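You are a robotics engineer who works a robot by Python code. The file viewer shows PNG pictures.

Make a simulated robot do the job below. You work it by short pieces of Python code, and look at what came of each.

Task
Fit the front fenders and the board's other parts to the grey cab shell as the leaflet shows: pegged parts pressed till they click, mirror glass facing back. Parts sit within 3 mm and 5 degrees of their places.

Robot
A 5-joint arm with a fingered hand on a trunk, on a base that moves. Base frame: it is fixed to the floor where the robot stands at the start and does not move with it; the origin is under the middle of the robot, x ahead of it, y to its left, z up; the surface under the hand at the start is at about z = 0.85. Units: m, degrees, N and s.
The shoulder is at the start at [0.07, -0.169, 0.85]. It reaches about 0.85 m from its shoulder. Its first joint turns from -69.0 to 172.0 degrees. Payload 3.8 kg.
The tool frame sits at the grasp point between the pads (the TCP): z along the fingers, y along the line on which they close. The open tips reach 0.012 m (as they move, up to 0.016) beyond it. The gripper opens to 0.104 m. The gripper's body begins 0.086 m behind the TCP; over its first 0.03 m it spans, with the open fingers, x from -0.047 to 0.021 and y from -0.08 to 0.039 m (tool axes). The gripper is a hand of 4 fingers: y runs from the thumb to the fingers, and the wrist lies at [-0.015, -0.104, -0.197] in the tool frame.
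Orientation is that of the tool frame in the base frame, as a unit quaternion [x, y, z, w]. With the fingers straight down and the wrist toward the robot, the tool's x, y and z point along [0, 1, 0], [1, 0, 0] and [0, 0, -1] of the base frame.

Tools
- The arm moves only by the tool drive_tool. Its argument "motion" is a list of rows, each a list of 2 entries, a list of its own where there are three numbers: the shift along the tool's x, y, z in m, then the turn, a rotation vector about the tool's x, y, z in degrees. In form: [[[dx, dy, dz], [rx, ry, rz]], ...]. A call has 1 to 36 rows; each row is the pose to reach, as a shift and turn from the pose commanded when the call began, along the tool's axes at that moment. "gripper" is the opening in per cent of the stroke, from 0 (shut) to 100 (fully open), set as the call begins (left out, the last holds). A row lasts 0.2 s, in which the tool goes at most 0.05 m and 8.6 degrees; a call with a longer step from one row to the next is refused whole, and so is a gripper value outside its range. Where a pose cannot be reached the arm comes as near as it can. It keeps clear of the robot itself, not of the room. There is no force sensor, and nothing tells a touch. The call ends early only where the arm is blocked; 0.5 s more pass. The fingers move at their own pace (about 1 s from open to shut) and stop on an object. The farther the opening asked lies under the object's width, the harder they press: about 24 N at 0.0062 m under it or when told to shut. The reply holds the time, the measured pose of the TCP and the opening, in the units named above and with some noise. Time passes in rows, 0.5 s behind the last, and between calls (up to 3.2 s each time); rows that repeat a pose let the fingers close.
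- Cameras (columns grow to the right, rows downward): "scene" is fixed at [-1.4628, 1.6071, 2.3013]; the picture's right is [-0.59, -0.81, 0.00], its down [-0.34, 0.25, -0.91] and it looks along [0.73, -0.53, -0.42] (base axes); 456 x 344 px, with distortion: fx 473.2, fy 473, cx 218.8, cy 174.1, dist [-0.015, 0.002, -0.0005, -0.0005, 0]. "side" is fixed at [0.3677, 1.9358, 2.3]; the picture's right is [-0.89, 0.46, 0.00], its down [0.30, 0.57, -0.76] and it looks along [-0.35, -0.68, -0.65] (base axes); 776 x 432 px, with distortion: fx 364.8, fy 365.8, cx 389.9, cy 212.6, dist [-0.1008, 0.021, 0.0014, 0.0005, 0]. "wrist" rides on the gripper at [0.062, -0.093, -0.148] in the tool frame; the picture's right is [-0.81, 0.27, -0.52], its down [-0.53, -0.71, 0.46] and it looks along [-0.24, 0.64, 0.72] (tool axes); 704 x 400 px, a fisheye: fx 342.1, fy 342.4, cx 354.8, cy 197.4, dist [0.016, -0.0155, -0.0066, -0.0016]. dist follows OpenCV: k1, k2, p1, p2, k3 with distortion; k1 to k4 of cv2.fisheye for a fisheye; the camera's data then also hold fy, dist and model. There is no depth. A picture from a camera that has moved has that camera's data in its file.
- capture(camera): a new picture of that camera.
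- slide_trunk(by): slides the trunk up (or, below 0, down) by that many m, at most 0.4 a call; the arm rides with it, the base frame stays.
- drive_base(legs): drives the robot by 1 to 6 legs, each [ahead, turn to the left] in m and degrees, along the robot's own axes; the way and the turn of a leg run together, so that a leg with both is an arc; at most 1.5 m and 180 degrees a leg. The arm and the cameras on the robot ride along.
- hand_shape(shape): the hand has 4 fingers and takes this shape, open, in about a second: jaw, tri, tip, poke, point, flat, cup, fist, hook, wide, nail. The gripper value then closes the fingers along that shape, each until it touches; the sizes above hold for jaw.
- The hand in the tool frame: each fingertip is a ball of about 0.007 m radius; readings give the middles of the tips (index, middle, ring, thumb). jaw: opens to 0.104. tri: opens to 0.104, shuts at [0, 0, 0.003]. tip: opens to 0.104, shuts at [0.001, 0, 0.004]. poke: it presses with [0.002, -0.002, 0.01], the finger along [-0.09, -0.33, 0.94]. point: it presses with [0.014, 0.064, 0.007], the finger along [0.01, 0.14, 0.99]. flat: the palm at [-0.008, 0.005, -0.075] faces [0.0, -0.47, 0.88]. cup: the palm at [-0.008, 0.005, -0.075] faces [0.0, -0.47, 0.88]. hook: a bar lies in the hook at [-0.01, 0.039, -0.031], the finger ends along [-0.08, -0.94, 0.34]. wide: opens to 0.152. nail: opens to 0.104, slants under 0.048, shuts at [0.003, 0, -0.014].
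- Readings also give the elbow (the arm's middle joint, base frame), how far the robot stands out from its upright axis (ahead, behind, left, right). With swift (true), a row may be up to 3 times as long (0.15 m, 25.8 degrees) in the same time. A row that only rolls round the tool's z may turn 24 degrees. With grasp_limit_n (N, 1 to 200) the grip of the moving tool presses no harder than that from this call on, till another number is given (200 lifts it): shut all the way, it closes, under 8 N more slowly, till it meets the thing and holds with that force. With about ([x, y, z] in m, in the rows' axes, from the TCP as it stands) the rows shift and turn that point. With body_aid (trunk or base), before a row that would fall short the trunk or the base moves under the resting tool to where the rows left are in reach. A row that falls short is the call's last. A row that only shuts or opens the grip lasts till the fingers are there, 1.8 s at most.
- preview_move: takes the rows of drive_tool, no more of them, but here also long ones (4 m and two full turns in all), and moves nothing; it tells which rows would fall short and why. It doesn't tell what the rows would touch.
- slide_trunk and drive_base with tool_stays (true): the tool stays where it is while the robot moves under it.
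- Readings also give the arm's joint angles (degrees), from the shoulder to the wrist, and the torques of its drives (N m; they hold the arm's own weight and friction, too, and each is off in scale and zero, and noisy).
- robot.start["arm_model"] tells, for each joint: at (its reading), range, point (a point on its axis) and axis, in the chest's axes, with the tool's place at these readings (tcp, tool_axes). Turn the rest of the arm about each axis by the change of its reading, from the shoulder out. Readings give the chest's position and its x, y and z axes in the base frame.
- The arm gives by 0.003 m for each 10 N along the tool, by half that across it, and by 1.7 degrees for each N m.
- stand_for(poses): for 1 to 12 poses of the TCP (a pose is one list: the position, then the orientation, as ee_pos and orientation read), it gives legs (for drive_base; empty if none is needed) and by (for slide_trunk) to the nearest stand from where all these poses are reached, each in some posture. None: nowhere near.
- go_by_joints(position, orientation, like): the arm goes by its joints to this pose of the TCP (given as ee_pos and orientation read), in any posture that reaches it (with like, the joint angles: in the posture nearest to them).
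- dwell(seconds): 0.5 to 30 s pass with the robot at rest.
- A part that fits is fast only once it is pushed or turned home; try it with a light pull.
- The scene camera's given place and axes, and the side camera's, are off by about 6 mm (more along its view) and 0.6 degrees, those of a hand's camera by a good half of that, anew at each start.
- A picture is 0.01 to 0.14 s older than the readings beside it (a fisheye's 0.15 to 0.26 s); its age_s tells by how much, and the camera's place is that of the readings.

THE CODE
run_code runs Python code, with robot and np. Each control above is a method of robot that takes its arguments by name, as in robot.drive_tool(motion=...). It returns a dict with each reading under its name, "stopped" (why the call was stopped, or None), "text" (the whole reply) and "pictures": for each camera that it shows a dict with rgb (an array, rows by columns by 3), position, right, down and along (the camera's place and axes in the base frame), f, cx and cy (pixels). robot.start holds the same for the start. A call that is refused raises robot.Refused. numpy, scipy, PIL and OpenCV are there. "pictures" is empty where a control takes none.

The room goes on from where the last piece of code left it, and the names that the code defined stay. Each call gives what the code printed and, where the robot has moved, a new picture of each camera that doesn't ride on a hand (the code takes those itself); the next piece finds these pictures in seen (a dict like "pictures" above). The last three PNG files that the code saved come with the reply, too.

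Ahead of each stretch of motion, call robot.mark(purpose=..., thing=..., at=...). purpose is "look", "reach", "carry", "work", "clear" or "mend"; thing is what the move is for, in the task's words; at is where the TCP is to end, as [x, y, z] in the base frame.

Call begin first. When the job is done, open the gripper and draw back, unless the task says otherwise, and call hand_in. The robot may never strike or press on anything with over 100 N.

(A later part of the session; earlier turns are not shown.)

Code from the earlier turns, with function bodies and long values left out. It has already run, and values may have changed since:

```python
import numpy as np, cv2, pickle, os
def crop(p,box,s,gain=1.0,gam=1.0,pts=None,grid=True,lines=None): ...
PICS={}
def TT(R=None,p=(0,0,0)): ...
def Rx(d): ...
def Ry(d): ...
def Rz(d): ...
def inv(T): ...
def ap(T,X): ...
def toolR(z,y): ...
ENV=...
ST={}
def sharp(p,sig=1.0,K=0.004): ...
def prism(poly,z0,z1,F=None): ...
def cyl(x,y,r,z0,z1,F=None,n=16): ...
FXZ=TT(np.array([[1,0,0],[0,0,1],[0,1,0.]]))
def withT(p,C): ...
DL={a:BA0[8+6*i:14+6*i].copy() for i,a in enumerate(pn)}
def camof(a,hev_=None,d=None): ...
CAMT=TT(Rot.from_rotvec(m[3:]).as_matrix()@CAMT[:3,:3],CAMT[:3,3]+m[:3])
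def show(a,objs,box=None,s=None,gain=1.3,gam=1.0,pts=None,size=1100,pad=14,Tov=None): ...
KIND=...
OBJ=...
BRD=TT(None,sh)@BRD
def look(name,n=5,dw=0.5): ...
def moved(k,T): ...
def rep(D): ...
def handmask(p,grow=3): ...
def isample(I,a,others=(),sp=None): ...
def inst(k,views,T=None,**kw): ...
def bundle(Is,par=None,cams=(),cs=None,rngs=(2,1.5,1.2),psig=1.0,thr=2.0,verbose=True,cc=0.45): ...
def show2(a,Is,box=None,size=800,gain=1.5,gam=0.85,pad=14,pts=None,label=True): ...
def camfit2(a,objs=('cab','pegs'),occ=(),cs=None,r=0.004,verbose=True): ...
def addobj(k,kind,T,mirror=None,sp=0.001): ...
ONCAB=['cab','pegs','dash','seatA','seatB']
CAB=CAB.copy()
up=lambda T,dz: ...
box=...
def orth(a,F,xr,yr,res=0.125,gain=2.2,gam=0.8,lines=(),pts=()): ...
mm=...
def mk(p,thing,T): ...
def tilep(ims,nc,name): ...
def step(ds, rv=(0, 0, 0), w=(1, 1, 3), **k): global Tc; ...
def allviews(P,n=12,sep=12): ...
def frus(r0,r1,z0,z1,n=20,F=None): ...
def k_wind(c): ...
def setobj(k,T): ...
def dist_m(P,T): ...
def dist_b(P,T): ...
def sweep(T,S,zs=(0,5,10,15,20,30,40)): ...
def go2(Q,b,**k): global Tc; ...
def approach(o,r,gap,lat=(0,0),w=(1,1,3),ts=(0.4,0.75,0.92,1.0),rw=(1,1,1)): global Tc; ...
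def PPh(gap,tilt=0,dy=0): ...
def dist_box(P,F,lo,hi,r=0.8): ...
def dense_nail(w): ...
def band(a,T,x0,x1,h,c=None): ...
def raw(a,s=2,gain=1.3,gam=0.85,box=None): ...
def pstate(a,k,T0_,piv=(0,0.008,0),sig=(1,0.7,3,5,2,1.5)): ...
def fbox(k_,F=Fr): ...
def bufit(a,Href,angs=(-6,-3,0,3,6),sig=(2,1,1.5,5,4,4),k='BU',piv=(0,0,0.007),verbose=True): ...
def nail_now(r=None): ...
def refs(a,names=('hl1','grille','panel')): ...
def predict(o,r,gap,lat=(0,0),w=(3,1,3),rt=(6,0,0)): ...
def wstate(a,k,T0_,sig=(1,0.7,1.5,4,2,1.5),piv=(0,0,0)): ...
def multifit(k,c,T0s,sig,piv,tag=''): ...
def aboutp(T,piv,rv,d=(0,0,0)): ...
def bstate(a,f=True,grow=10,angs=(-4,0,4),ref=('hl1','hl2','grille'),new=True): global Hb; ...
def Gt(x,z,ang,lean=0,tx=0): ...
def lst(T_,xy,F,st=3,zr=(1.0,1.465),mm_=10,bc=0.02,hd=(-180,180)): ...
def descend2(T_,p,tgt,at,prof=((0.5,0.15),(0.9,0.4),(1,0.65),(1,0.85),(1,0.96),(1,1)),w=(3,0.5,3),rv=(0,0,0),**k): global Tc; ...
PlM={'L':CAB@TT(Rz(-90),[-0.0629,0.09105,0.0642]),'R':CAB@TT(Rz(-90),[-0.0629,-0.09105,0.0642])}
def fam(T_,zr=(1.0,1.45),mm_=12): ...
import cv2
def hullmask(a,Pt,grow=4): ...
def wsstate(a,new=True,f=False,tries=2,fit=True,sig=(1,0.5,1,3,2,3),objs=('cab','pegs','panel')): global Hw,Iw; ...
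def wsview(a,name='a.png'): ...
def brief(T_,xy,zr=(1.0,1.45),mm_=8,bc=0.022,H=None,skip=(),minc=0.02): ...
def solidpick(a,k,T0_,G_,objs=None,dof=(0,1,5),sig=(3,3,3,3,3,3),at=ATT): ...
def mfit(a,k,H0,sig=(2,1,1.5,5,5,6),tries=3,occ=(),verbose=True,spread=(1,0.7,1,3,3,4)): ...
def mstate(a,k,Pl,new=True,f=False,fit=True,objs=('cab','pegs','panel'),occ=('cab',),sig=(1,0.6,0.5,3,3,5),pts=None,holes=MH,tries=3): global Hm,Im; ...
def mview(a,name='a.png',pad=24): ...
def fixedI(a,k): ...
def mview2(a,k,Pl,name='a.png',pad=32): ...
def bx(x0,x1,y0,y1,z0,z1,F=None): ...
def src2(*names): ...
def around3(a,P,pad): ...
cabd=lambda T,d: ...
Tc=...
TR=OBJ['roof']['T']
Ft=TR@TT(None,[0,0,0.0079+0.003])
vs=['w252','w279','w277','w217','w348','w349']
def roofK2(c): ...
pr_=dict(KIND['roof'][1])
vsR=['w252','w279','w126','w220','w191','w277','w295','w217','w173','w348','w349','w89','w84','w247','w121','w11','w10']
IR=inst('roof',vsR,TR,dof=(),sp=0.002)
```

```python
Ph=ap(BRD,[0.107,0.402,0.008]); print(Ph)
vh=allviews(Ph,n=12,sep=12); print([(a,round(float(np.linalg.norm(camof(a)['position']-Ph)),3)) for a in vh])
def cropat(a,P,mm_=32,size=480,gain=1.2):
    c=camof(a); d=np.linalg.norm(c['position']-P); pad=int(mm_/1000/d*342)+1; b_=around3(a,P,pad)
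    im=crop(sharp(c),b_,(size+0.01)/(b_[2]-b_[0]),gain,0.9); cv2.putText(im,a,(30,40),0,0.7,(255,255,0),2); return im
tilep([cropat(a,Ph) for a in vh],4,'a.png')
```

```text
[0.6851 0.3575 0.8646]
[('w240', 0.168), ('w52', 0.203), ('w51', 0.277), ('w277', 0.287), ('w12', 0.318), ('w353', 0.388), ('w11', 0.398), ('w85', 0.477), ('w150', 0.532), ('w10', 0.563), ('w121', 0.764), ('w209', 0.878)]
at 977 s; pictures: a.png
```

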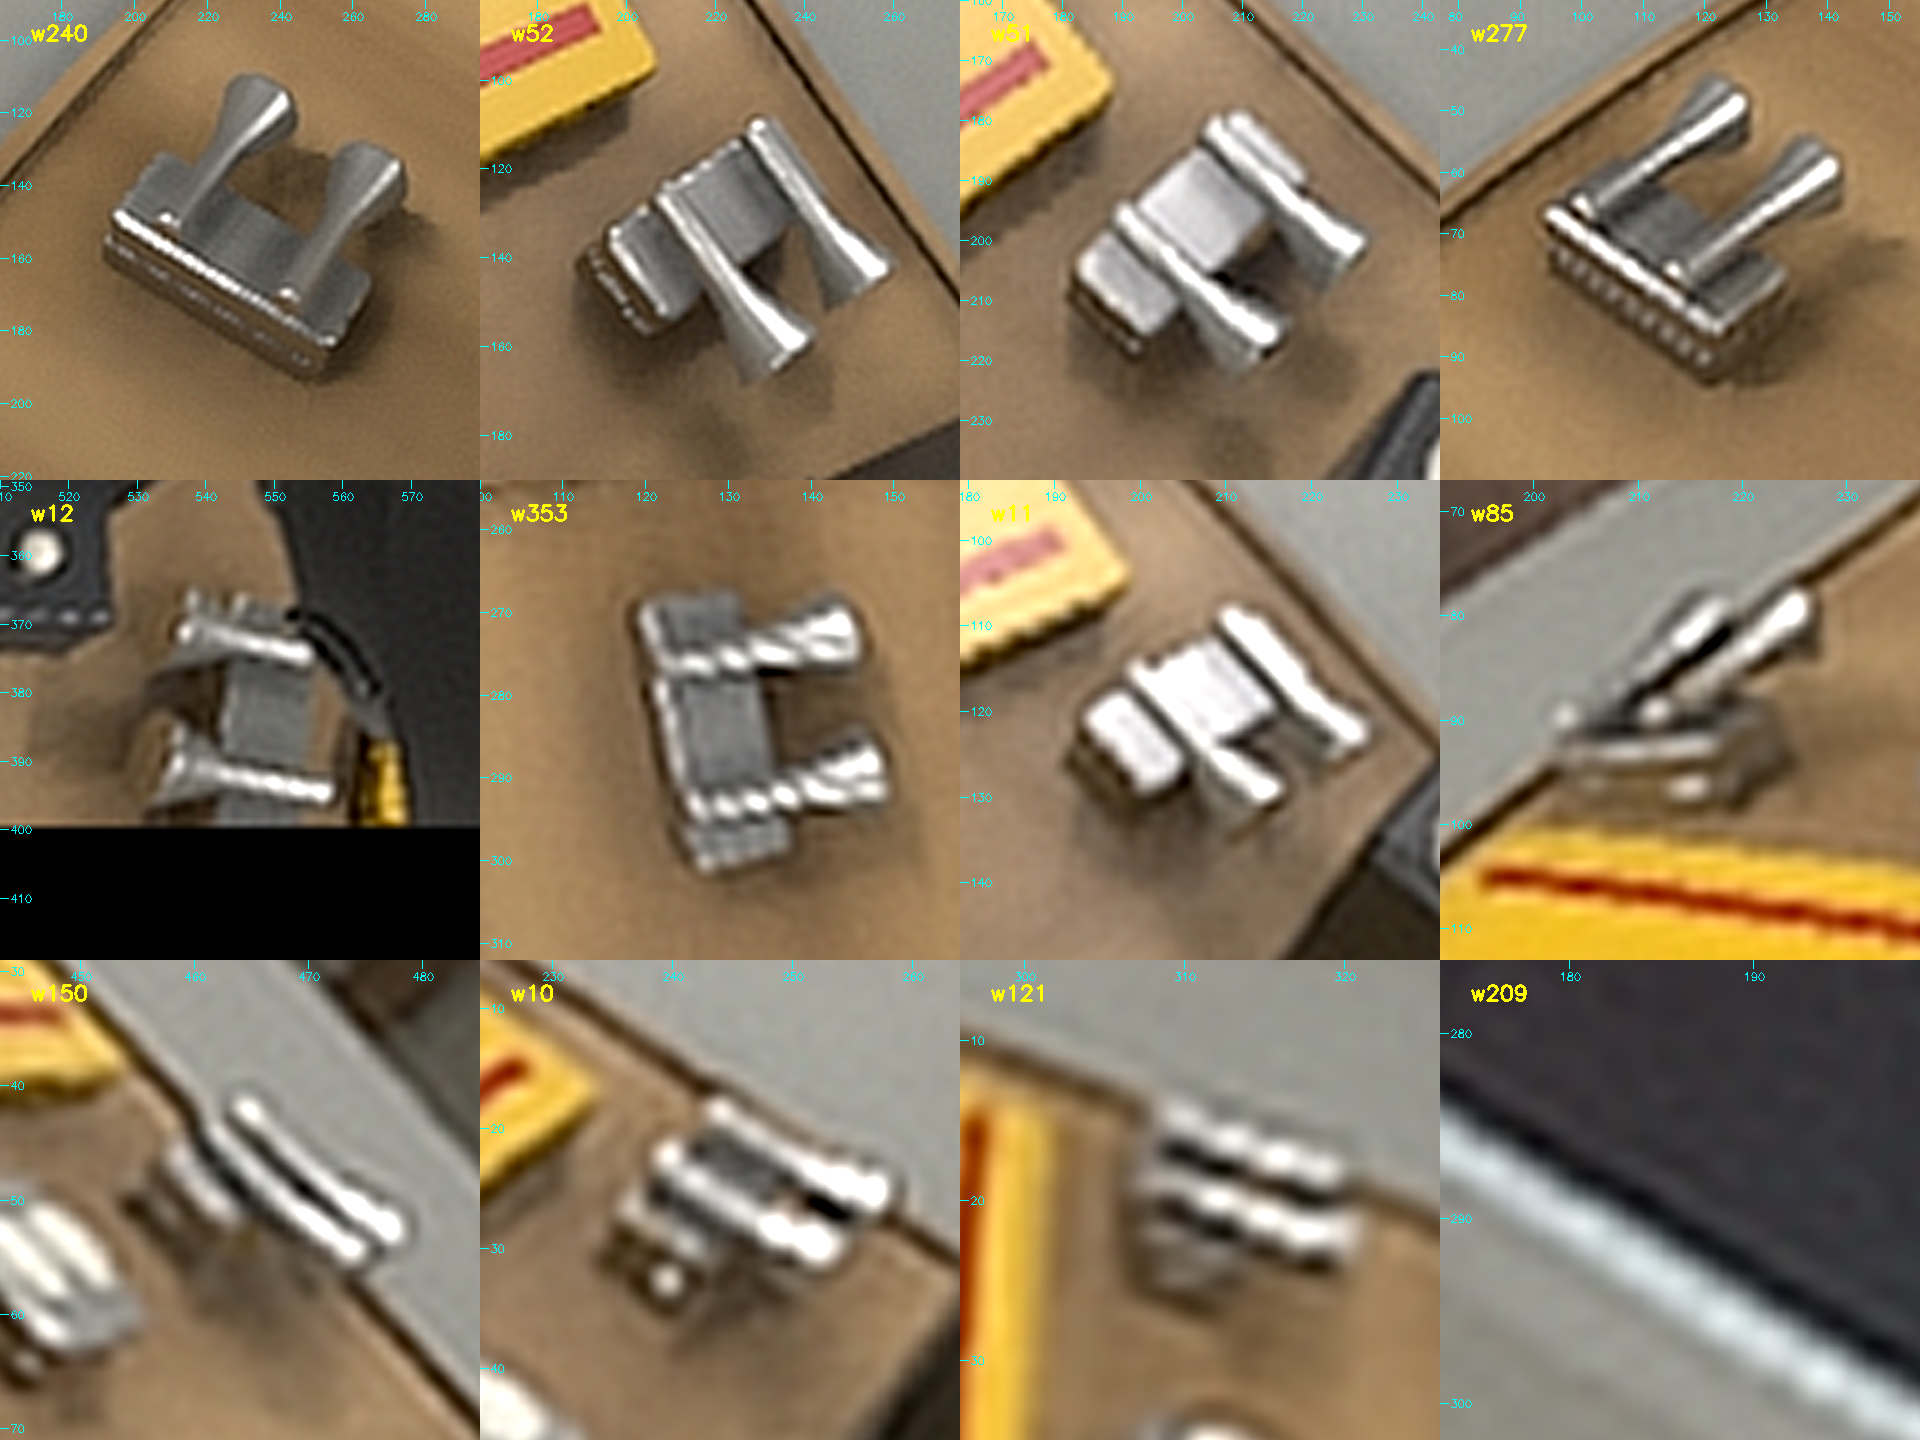

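```python
src2('frus','prism','show2','isample')
vh=['w240','w52','w51','w277','w353','w11']
tilep([orth(a,BRD@TT(None,[0.107,0.402,0.009]),(-28,28),(-28,28),res=0.09,gain=1.3,gam=0.9) for a in vh],3,'a.png')
```

```text
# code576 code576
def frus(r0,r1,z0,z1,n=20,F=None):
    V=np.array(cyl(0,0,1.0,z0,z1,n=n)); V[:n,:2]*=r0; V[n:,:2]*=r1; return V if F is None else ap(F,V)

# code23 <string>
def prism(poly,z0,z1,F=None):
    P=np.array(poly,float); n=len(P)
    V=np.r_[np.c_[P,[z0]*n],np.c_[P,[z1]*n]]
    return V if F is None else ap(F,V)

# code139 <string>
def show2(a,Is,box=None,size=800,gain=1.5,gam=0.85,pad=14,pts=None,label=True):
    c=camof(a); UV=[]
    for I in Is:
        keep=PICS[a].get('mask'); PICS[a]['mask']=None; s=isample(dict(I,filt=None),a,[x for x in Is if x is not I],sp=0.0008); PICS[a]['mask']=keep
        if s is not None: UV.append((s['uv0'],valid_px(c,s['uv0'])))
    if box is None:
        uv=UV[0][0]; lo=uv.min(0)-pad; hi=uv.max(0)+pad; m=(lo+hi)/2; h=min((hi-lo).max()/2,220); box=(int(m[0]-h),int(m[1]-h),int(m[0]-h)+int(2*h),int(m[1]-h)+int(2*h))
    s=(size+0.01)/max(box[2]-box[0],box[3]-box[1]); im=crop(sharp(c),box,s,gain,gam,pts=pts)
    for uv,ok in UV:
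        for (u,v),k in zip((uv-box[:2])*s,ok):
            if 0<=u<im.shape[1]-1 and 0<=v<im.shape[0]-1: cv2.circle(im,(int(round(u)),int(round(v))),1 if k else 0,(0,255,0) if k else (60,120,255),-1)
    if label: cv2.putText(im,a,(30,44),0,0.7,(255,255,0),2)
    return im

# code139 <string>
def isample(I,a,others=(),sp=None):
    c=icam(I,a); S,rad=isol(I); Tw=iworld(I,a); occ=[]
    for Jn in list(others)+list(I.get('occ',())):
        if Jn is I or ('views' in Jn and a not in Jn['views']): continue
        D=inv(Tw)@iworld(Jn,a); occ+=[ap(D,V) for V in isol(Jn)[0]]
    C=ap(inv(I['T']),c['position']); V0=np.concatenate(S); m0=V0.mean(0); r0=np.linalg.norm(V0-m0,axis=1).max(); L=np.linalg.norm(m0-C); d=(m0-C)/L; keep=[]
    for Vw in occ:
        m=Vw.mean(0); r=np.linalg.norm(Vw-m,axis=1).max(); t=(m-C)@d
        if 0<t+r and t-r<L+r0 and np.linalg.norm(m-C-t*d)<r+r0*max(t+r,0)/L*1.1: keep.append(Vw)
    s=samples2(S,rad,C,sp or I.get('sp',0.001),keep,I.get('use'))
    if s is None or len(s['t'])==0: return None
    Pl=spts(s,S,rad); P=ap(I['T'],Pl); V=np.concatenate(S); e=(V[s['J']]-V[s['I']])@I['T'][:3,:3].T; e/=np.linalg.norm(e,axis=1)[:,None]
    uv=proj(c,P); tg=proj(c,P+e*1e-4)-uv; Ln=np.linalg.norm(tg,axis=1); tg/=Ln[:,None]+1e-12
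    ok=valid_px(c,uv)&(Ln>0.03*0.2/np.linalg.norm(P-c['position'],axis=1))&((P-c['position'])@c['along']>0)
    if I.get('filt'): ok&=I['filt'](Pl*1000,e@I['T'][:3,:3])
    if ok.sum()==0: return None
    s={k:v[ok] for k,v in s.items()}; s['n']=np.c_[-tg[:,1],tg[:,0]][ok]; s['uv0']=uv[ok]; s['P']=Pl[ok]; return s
at 977 s; pictures: a.png
```

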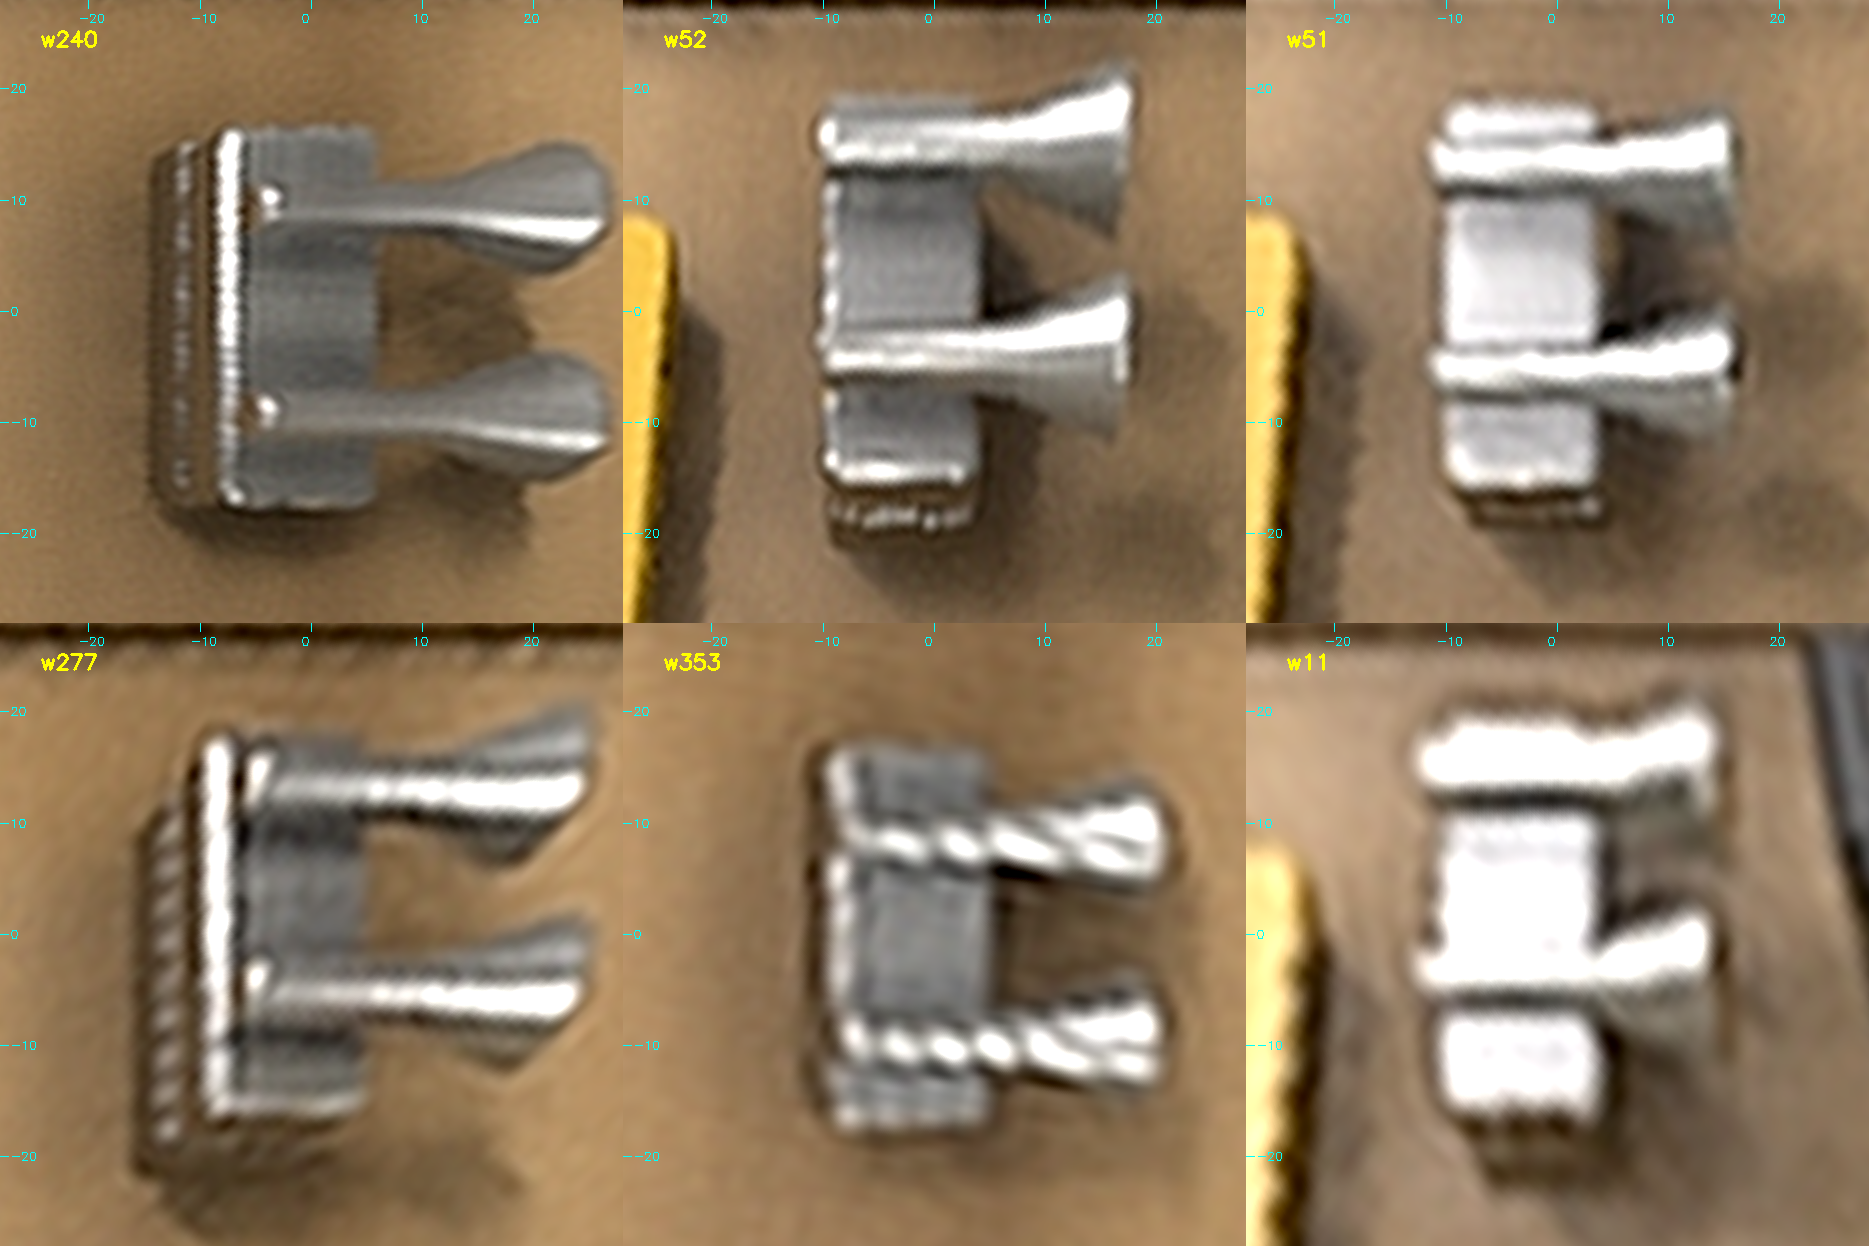

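```python
FX_=TT(np.array([[0,0,1],[1,0,0],[0,1,0.]]))   # local z -> x, local x -> y, local y -> z
def k_horn(c):
    c=mm(c); S=[bx(-c['bw'],c['bw'],-c['bl'],c['bl'],0,c['bh'])]
    for s in (1,-1):
        F=TT(None,[0,s*c['ty'],c['tz']])@FX_
        S.append(frus(c['r0'],c['r0'],c['x0'],c['x1'],n=14,F=F)); S.append(frus(c['r0'],c['r1'],c['x1'],c['x2'],n=14,F=F))
    return S
print(KIND['beacon'],type(KIND['beacon']))
KIND['horn']=type(KIND['beacon'])([k_horn,dict(bw=7.2,bl=17.0,bh=11.0,ty=9.2,tz=14.0,r0=2.4,r1=5.6,x0=-7.0,x1=9.0,x2=20.0)]+list(KIND['beacon'][2:]))
TH=BRD@TT(Rz(0),[0.104,0.4015,0]); addobj('horn','horn',TH,sp=0.0007)
vh=['w240','w239','w238','w52','w51','w277','w353','w11','w279']
IH=inst('horn',vh,TH,dof=(0,1,5),sig=(3,3,3,3,3,3),sp=0.0007)
bundle([IH],cams=vh,rngs=(3,2),verbose=False,cs=[.001]*3+[.002]*3)
bundle([IH],cams=vh,par={'horn':True},rngs=(2.5,2,1.5,1.2,1.2),psig=1.5,cs=[.001]*3+[.002]*3)
tilep([show2(a,[IH],size=640,pad=10,gain=1.2) for a in ['w240','w238','w52','w51','w277','w279']],3,'a.png')
```

```text
(<function k_beacon at 0x7f72979d4720>, {'r': np.float64(8.55637186661343), 'rt': np.float64(5.73648921236449), 'h1': np.float64(13.662964710984573), 'h': np.float64(18.83334358494442)}) <class 'tuple'>
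  horn  w240:407/0.26 w239:408/0.29 w238:387/0.25 w52:320/0.37 w51:400/0.46 w277:434/0.30 w353:387/0.26 w11:427/0.42 w279:189/0.16 moved [-0.49 -0.31  0.  ] [ 0.    0.   -0.44] sd [0.4  0.4  1.92]
  cam w240 [-0.6 -0.1  0.4  0.3 -0.6 -0.1]
  cam w239 [-0.6  0.   0.4  0.1 -0.5 -0.1]
  cam w238 [ 0.5 -0.7  0.4  0.9  0.3 -0.2]
  cam w52 [ 0.1 -0.1 -0.4 -0.3 -0.2  0.3]
  cam w51 [ 0.3  0.5 -0.2 -0.8  0.4 -0.3]
  cam w277 [-0.7  1.   0.4 -1.5 -0.4 -1. ]
  cam w353 [ 0.  -0.4  0.3  0.3  0.4  0.3]
  cam w11 [ 0.1  0.1 -0.4 -0.2 -0.1  0.4]
  cam w279 [-0.4  0.9 -0.5 -0.4 -0.8 -1. ]
horn {'bw': 6.86, 'bl': 16.87, 'bh': 10.09, 'ty': 9.01, 'tz': 13.23, 'r0': 1.44, 'r1': 5.85, 'x0': -6.56, 'x1': 7.72, 'x2': 19.08}
at 977 s; pictures: a.png
```

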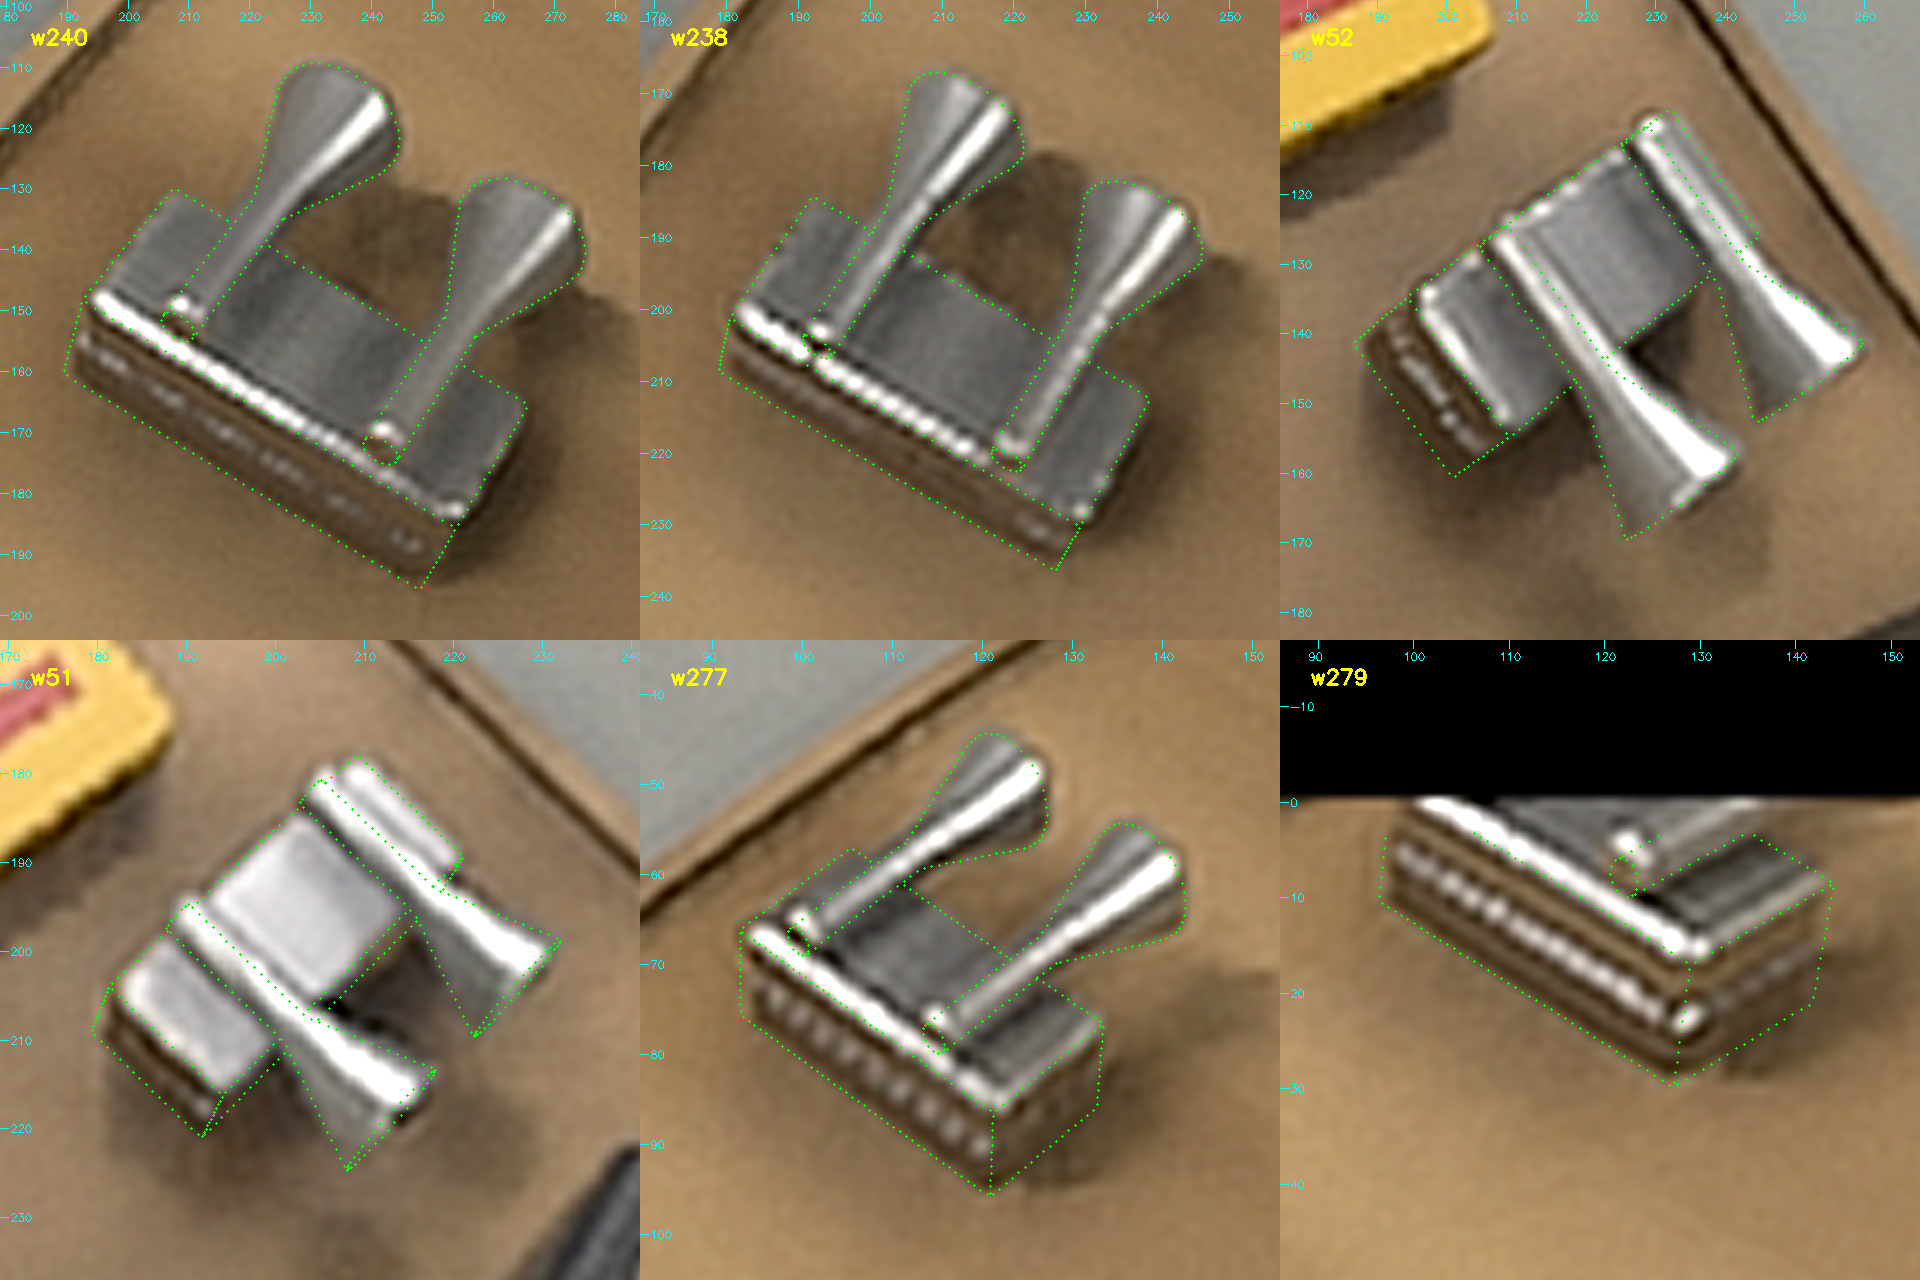

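```python
TH=IH['T'].copy(); OBJ['horn']['T']=TH.copy()
for a,p_ in PICS.items():
    if p_.get('scene') and 'horn' in p_['scene']: p_['scene']['horn']=(0,TH.copy())
zt=KIND['cab'][1]['zt']; PlR=CAB@TT(None,[0,0,zt/1000]); print(zt)
ENV['a_m2']=box([0,0,0.021],[0.0115,0.0063,0.021],F=PlM['L'])
def Gr(ang,lean=0,tx=0,z=16.5): return TT(Rz(ang)@toolR([0,0,-1],[0,1,0])@Ry(lean)@Rx(tx),[-0.00445,0,z/1000])@TT(None,[0,0,-0.003])
xy=ST['b'][:2].copy()
for ang in (0,90,180,270):
  for lean in (-12,0,12):
    G_=Gr(ang,lean)
    a1=brief(TR@G_,xy,zr=(1.0,1.47)); a2=brief(PlR@G_,xy,zr=(1.0,1.47))
    print(ang,lean,'PICK',a1); print('      PLACE',a2)
```

```text
112.00088660952328
0 -12 PICK [hd45 z1.13(1.01-1.33) m24 c94 q[-42, 123, 88, 34, 68]] 
      PLACE [hd7 z1.23(1.13-1.41) m22 c123 q[-44, 125, 49, 88, 50]] 
0 0 PICK [hd47 z1.11(1.01-1.27) m21 c96 q[-45, 124, 77, 52, 78]] 
      PLACE [hd14 z1.25(1.23-1.29) m11 c133 q[-55, 123, 33, 102, 54]] 
0 12 PICK [hd50 z1.05(1.01-1.21) m21 c94 q[-44, 126, 64, 73, 88]] 
      PLACE -
90 -12 PICK -
      PLACE -
90 0 PICK -
      PLACE -
90 12 PICK -
      PLACE -
180 -12 PICK [hd64 z1.43(1.39-1.43) m20 c94 q[29, 34, 32, -92, 108]] 
      PLACE -
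180 0 PICK [hd66 z1.47(1.37-1.47) m29 c96 q[18, 33, 41, -84, 121]] 
      PLACE [hd8 z1.47(1.47-1.47) m10 c133 q[21, 39, 86, -105, 80]] 
180 12 PICK [hd68 z1.47(1.35-1.47) m33 c94 q[5, 34, 56, -82, 135]] 
      PLACE [hd4 z1.47(1.41-1.47) m17 c123 q[18, 37, 93, -98, 86]] 
270 -12 PICK [hd61 z1.47(1.21-1.47) m58 c94 q[-4, 35, 70, -48, 48]] 
      PLACE [hd-2 z1.43(1.43-1.43) m8 c129 q[-58, 137, 93, -11, 125]] 
270 0 PICK [hd28 z1.47(1.21-1.47) m30 c96 q[25, 7, 49, -38, 10]] 
      PLACE [hd-2 z1.39(1.33-1.47) m16 c133 q[-50, 130, 88, 6, 125]] 
270 12 PICK [hd69 z1.37(1.29-1.37) m15 c94 q[-51, 75, 88, -21, 124]] [hd127 z1.15(1.15-1.21) m9 c48 q[147, 138, 82, -105, -45]] [hd41 z1.21(1.21-1.33) m9 c94 q[-57, 136, 104, -21, 163]] 
      PLACE [hd-0 z1.35(1.21-1.47) m21 c129 q[-45, 124, 82, 23, 128]] [hd68 z1.47(1.41-1.47) m17 c129 q[144, 130, 43, -96, -76]]
at 977 s; pictures: none, as the robot has not moved
```

```python
src2('camof','toolof','icam','valid_px','handmask','iworld','isol','scene_at','hullmask')
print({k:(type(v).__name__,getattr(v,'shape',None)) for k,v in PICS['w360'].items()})
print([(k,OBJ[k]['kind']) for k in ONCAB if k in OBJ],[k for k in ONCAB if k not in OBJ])
```

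```text
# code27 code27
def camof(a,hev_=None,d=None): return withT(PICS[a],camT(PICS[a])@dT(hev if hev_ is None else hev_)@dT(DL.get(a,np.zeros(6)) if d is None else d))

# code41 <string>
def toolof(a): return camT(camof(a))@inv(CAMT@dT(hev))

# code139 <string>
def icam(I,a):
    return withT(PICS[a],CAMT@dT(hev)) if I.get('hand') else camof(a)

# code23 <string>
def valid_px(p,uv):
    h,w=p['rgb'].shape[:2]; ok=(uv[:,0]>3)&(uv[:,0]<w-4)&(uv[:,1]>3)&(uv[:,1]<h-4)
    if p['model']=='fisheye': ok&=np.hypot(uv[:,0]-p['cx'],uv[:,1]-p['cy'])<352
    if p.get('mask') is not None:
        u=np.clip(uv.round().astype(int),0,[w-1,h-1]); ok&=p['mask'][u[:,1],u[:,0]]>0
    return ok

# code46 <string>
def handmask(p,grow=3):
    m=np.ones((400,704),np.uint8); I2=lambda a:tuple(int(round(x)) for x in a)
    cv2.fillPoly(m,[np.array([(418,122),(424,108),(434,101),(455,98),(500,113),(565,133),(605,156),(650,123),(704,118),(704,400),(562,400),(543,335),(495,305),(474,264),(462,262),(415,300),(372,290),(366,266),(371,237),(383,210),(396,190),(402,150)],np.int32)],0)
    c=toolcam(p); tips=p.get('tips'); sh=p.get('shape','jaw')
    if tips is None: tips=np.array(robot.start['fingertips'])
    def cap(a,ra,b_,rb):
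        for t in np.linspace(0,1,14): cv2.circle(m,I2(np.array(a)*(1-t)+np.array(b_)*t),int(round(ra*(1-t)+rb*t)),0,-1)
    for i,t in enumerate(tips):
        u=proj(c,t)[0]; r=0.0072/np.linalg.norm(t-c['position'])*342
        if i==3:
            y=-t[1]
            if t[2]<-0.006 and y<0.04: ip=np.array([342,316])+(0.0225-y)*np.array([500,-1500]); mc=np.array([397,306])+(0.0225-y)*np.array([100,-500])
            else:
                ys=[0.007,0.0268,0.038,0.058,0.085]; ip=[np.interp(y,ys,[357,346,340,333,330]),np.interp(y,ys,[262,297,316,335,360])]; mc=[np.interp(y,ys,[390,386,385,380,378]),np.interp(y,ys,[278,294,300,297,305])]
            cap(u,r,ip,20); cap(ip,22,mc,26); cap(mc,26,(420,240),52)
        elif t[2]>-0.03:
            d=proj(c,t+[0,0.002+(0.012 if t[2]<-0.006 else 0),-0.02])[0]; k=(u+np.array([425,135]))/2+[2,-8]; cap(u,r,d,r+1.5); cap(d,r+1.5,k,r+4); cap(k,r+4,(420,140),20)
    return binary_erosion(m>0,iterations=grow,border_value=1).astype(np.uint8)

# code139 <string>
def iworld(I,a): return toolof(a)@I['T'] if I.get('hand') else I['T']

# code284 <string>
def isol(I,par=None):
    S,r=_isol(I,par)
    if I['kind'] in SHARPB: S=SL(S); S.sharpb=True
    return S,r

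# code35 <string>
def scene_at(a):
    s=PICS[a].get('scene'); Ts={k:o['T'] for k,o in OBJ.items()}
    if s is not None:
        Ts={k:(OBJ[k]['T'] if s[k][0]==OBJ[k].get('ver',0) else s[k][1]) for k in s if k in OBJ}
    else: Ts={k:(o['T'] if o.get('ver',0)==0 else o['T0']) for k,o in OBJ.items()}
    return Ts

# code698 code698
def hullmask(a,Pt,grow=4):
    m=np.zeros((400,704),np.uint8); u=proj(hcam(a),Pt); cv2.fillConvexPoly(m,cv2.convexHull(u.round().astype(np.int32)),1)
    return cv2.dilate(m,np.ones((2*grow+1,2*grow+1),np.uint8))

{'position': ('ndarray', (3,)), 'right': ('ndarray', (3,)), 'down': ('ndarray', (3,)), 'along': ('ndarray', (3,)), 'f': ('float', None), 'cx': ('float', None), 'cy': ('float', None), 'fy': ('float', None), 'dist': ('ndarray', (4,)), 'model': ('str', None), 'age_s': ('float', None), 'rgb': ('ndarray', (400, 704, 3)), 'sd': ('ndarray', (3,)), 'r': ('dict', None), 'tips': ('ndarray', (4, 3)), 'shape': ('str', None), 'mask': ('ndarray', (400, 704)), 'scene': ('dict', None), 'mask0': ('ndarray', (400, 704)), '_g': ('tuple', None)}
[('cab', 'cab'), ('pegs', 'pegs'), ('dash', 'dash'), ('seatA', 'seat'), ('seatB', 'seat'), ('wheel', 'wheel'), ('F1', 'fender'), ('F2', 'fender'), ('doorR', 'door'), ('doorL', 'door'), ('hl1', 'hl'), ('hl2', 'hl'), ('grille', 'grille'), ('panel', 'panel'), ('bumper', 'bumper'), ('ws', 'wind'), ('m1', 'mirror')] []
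at 977 s; pictures: none, as the robot has not moved
```

```python
moved('m2',PlM['L']); ONCAB.append('m2')
def virt(T_,held,objs,w=0.042,fing=(0.008,-0.009),pts=None,label=''):
    p_=withT(PICS['w360'],T_@CAMT); p_=dict(p_); p_['rgb']=np.zeros((400,704,3),np.float32); p_.pop('mask0',None); p_.pop('_g',None)
    h=w/2+0.007; p_['tips']=np.array([[fing[0],h,0.003],[fing[-1],h,0.003] if len(fing)>1 else [0,0,-0.05],[-0.025,0,-0.06],[0,-h,0.003]]); p_['mask']=handmask(p_)
    PICS['v']=p_; DL['v']=np.zeros(6); im=np.repeat((p_['mask']*70+20).astype(np.uint8)[...,None],3,2); im=cv2.resize(im,(1056,600))
    Is=[dict(name=k,kind=OBJ[k]['kind'],mirror=OBJ[k].get('mirror'),T=OBJ[k]['T'],sp=0.0015) for k in objs]+[dict(name=k,kind=OBJ[k]['kind'],T=Tk,sp=0.0015) for k,Tk in held]
    Hh=np.zeros((6,6)); c=camof('v'); n={}
    for i,I in enumerate(Is):
        s=isample(I,'v',Is)
        if s is None: continue
        for u,v in s['uv0']*1.5: cv2.circle(im,(int(u),int(v)),1,(0,255,0) if i<len(objs) else (255,220,0),-1)
        n[I['name']]=len(s['uv0'])
    cv2.putText(im,label,(20,30),0,0.8,(255,255,255),2); PICS.pop('v'); return im,n
ims=[]
for ang,lean in ((0,-12),(0,0),(270,0),(270,12)):
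    G_=Gr(ang,lean); im,n=virt(up(PlR,9)@G_,[('roof',up(PlR,9))],['cab','pegs','panel','doorR','doorL','m1','m2','bumper','grille','hl1','hl2'],label=f'{ang} {lean}'); ims.append(cv2.resize(im,(960,545))); print(ang,lean,n)
tilep(ims,2,'a.png')
```

```text
0 -12 {'cab': 291, 'panel': 72, 'doorR': 326, 'm1': 91, 'bumper': 68, 'hl2': 61, 'roof': 660}
0 0 {'cab': 99, 'panel': 16, 'doorR': 274, 'm1': 76, 'bumper': 12, 'hl2': 10, 'roof': 576}
270 0 {'cab': 86, 'panel': 6, 'm2': 145, 'bumper': 154, 'roof': 519}
270 12 {'cab': 43, 'm2': 95, 'bumper': 50, 'roof': 515}
at 977 s; pictures: a.png
```

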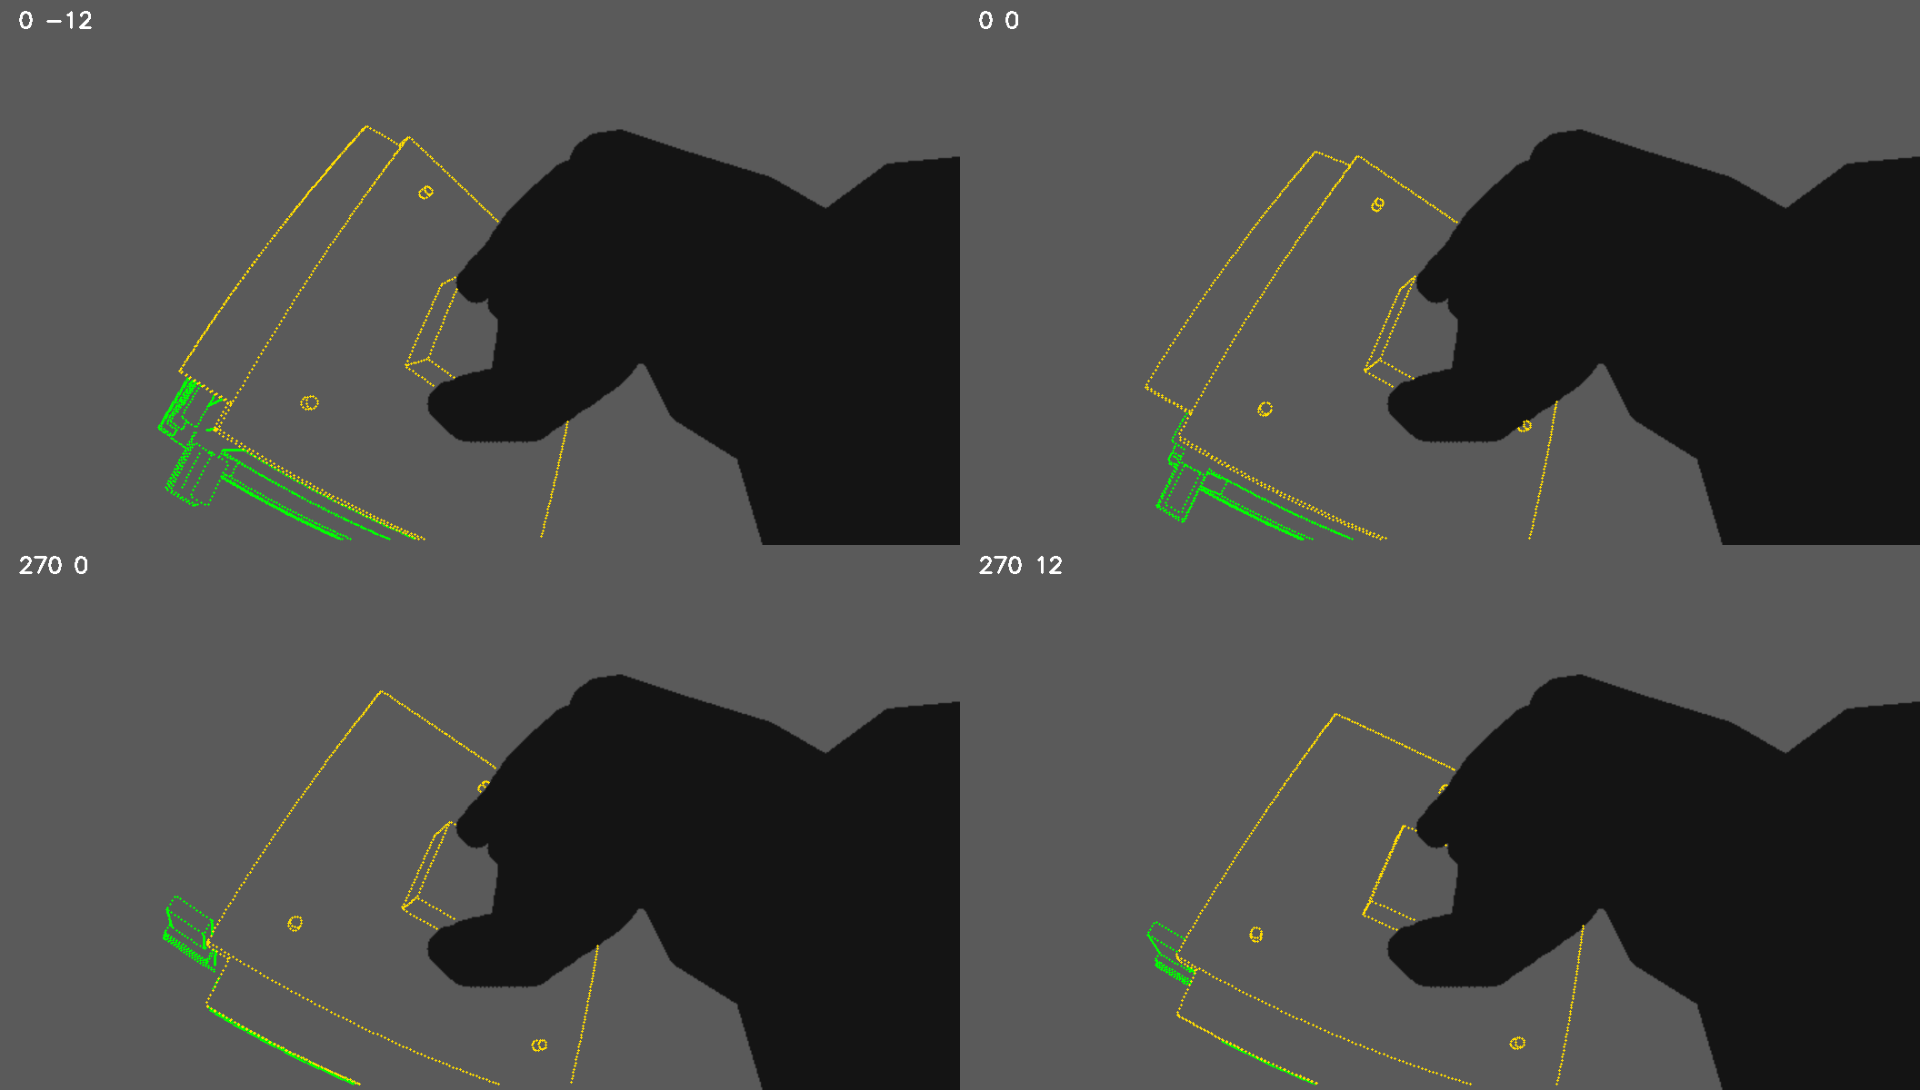

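```python
GR=Gr(0,-10,0,17.0)
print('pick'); Rp=lst(TR@GR,xy,CAB,st=1,zr=(1.0,1.30),hd=(20,70)); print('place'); Rq=lst(up(PlR,3)@GR,xy,CAB,st=1,zr=(1.1,1.42),hd=(-20,40))
src2('consdir','sing','margin'); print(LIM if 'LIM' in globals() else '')
```

```text
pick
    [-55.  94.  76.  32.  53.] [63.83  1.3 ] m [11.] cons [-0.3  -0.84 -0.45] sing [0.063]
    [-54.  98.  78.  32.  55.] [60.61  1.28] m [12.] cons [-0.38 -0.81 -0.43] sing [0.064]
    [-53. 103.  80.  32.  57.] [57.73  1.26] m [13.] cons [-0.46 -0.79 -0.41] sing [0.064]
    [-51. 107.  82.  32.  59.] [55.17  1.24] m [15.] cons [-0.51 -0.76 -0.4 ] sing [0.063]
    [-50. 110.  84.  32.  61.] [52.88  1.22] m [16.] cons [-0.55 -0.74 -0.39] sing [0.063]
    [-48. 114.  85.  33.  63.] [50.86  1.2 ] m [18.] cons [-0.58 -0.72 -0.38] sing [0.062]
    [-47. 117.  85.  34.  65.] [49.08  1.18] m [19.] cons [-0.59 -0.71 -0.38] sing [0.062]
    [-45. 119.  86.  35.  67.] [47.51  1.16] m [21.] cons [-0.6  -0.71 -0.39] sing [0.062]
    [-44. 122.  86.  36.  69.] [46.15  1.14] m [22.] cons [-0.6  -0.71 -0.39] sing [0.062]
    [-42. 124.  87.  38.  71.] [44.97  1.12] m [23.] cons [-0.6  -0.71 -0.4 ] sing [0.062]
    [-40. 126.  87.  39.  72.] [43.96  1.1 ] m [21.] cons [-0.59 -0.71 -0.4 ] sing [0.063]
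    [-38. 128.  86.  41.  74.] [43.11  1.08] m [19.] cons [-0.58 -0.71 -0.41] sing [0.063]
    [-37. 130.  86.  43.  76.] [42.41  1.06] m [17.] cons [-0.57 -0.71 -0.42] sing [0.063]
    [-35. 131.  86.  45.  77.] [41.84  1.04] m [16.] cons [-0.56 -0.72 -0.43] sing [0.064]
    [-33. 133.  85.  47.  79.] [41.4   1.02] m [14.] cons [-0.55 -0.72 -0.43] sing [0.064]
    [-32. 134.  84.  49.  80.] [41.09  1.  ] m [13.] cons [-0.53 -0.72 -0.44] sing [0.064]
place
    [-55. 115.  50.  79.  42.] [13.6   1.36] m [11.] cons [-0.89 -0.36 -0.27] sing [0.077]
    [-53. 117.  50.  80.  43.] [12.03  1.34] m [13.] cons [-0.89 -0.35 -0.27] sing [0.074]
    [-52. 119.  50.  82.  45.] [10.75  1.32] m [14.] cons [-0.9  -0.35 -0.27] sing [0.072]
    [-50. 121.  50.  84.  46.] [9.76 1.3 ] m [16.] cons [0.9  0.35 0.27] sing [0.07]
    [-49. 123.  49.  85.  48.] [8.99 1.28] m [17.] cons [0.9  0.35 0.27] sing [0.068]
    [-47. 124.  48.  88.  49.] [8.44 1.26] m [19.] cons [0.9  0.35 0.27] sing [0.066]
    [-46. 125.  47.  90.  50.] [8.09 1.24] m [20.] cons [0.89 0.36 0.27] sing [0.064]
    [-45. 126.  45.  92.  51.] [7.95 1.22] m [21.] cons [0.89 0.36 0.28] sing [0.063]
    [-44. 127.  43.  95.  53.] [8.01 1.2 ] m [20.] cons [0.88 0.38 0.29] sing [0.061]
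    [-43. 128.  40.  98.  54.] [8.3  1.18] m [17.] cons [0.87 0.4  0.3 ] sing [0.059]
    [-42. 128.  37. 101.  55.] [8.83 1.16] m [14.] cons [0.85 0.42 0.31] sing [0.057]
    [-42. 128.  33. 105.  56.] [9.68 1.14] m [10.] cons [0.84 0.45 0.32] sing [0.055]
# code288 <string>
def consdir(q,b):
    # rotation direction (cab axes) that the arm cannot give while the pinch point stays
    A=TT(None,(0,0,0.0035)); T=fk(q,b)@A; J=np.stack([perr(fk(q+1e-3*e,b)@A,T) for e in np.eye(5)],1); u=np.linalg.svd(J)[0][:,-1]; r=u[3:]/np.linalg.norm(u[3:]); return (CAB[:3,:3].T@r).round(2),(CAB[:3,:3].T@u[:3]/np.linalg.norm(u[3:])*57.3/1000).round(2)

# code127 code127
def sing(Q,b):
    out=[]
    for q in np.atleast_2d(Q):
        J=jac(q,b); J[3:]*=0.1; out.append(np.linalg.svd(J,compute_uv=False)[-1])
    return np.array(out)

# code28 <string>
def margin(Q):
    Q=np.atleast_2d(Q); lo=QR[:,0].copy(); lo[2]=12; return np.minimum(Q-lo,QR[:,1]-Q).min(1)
at 977 s; pictures: none, as the robot has not moved
```

```python
mk('clear','left mirror',cabd(Tc,(0,15,50)))
step([[0,0,-1.5],[0,0,-2.2],[0,0,-2.2]],w=(1,1.5,1.5),gripper=20)
print(ST['r']['gripper_width'])
step([[0,1,6],[0,4,20],[0,10,36],[0,16,48]],w=(1,1,1))
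look('w361'); camfit2('w361',['cab','pegs','panel'],occ=('cab',)); mview2('w361','m2',PlM['L'],pad=56)
I_=inst('m2',['w361'],PlM['L'],dof=range(6),sig=(1,1,1,2,2,3),sp=0.0007,occ=[dict(kind='cab',mirror=None,T=CAB)]); bundle([I_],verbose=False); print(rep(inv(PlM['L'])@I_['T']),I_['score'])
```

```text
end q [ 16.1  11.6 118.3 -89.4 -21. ] mm 0.00 deg [ 0.03 -0.    0.01]
nudge t 978.2 None w 0.0198 tq [10.42  2.35  7.2   0.89  0.11] []
0.0198
end q [ 21.6   9.9 123.  -99.5 -22.5] mm 0.00 deg [ 0.84 -0.25  0.68]
nudge t 979.6 None w 0.021 tq [10.63  2.75  6.51  1.04  0.07] []
cam w361 coarse 0.70 [-1.3  1.  -0.7  0.5 -0.5 -0.4] [626, 221, 347]
(array([0.5 , 0.03, 0.1 ]), array([-0.89,  0.04,  2.26])) 164.08979555840955
at 980 s; pictures: scene, side, a.png
```

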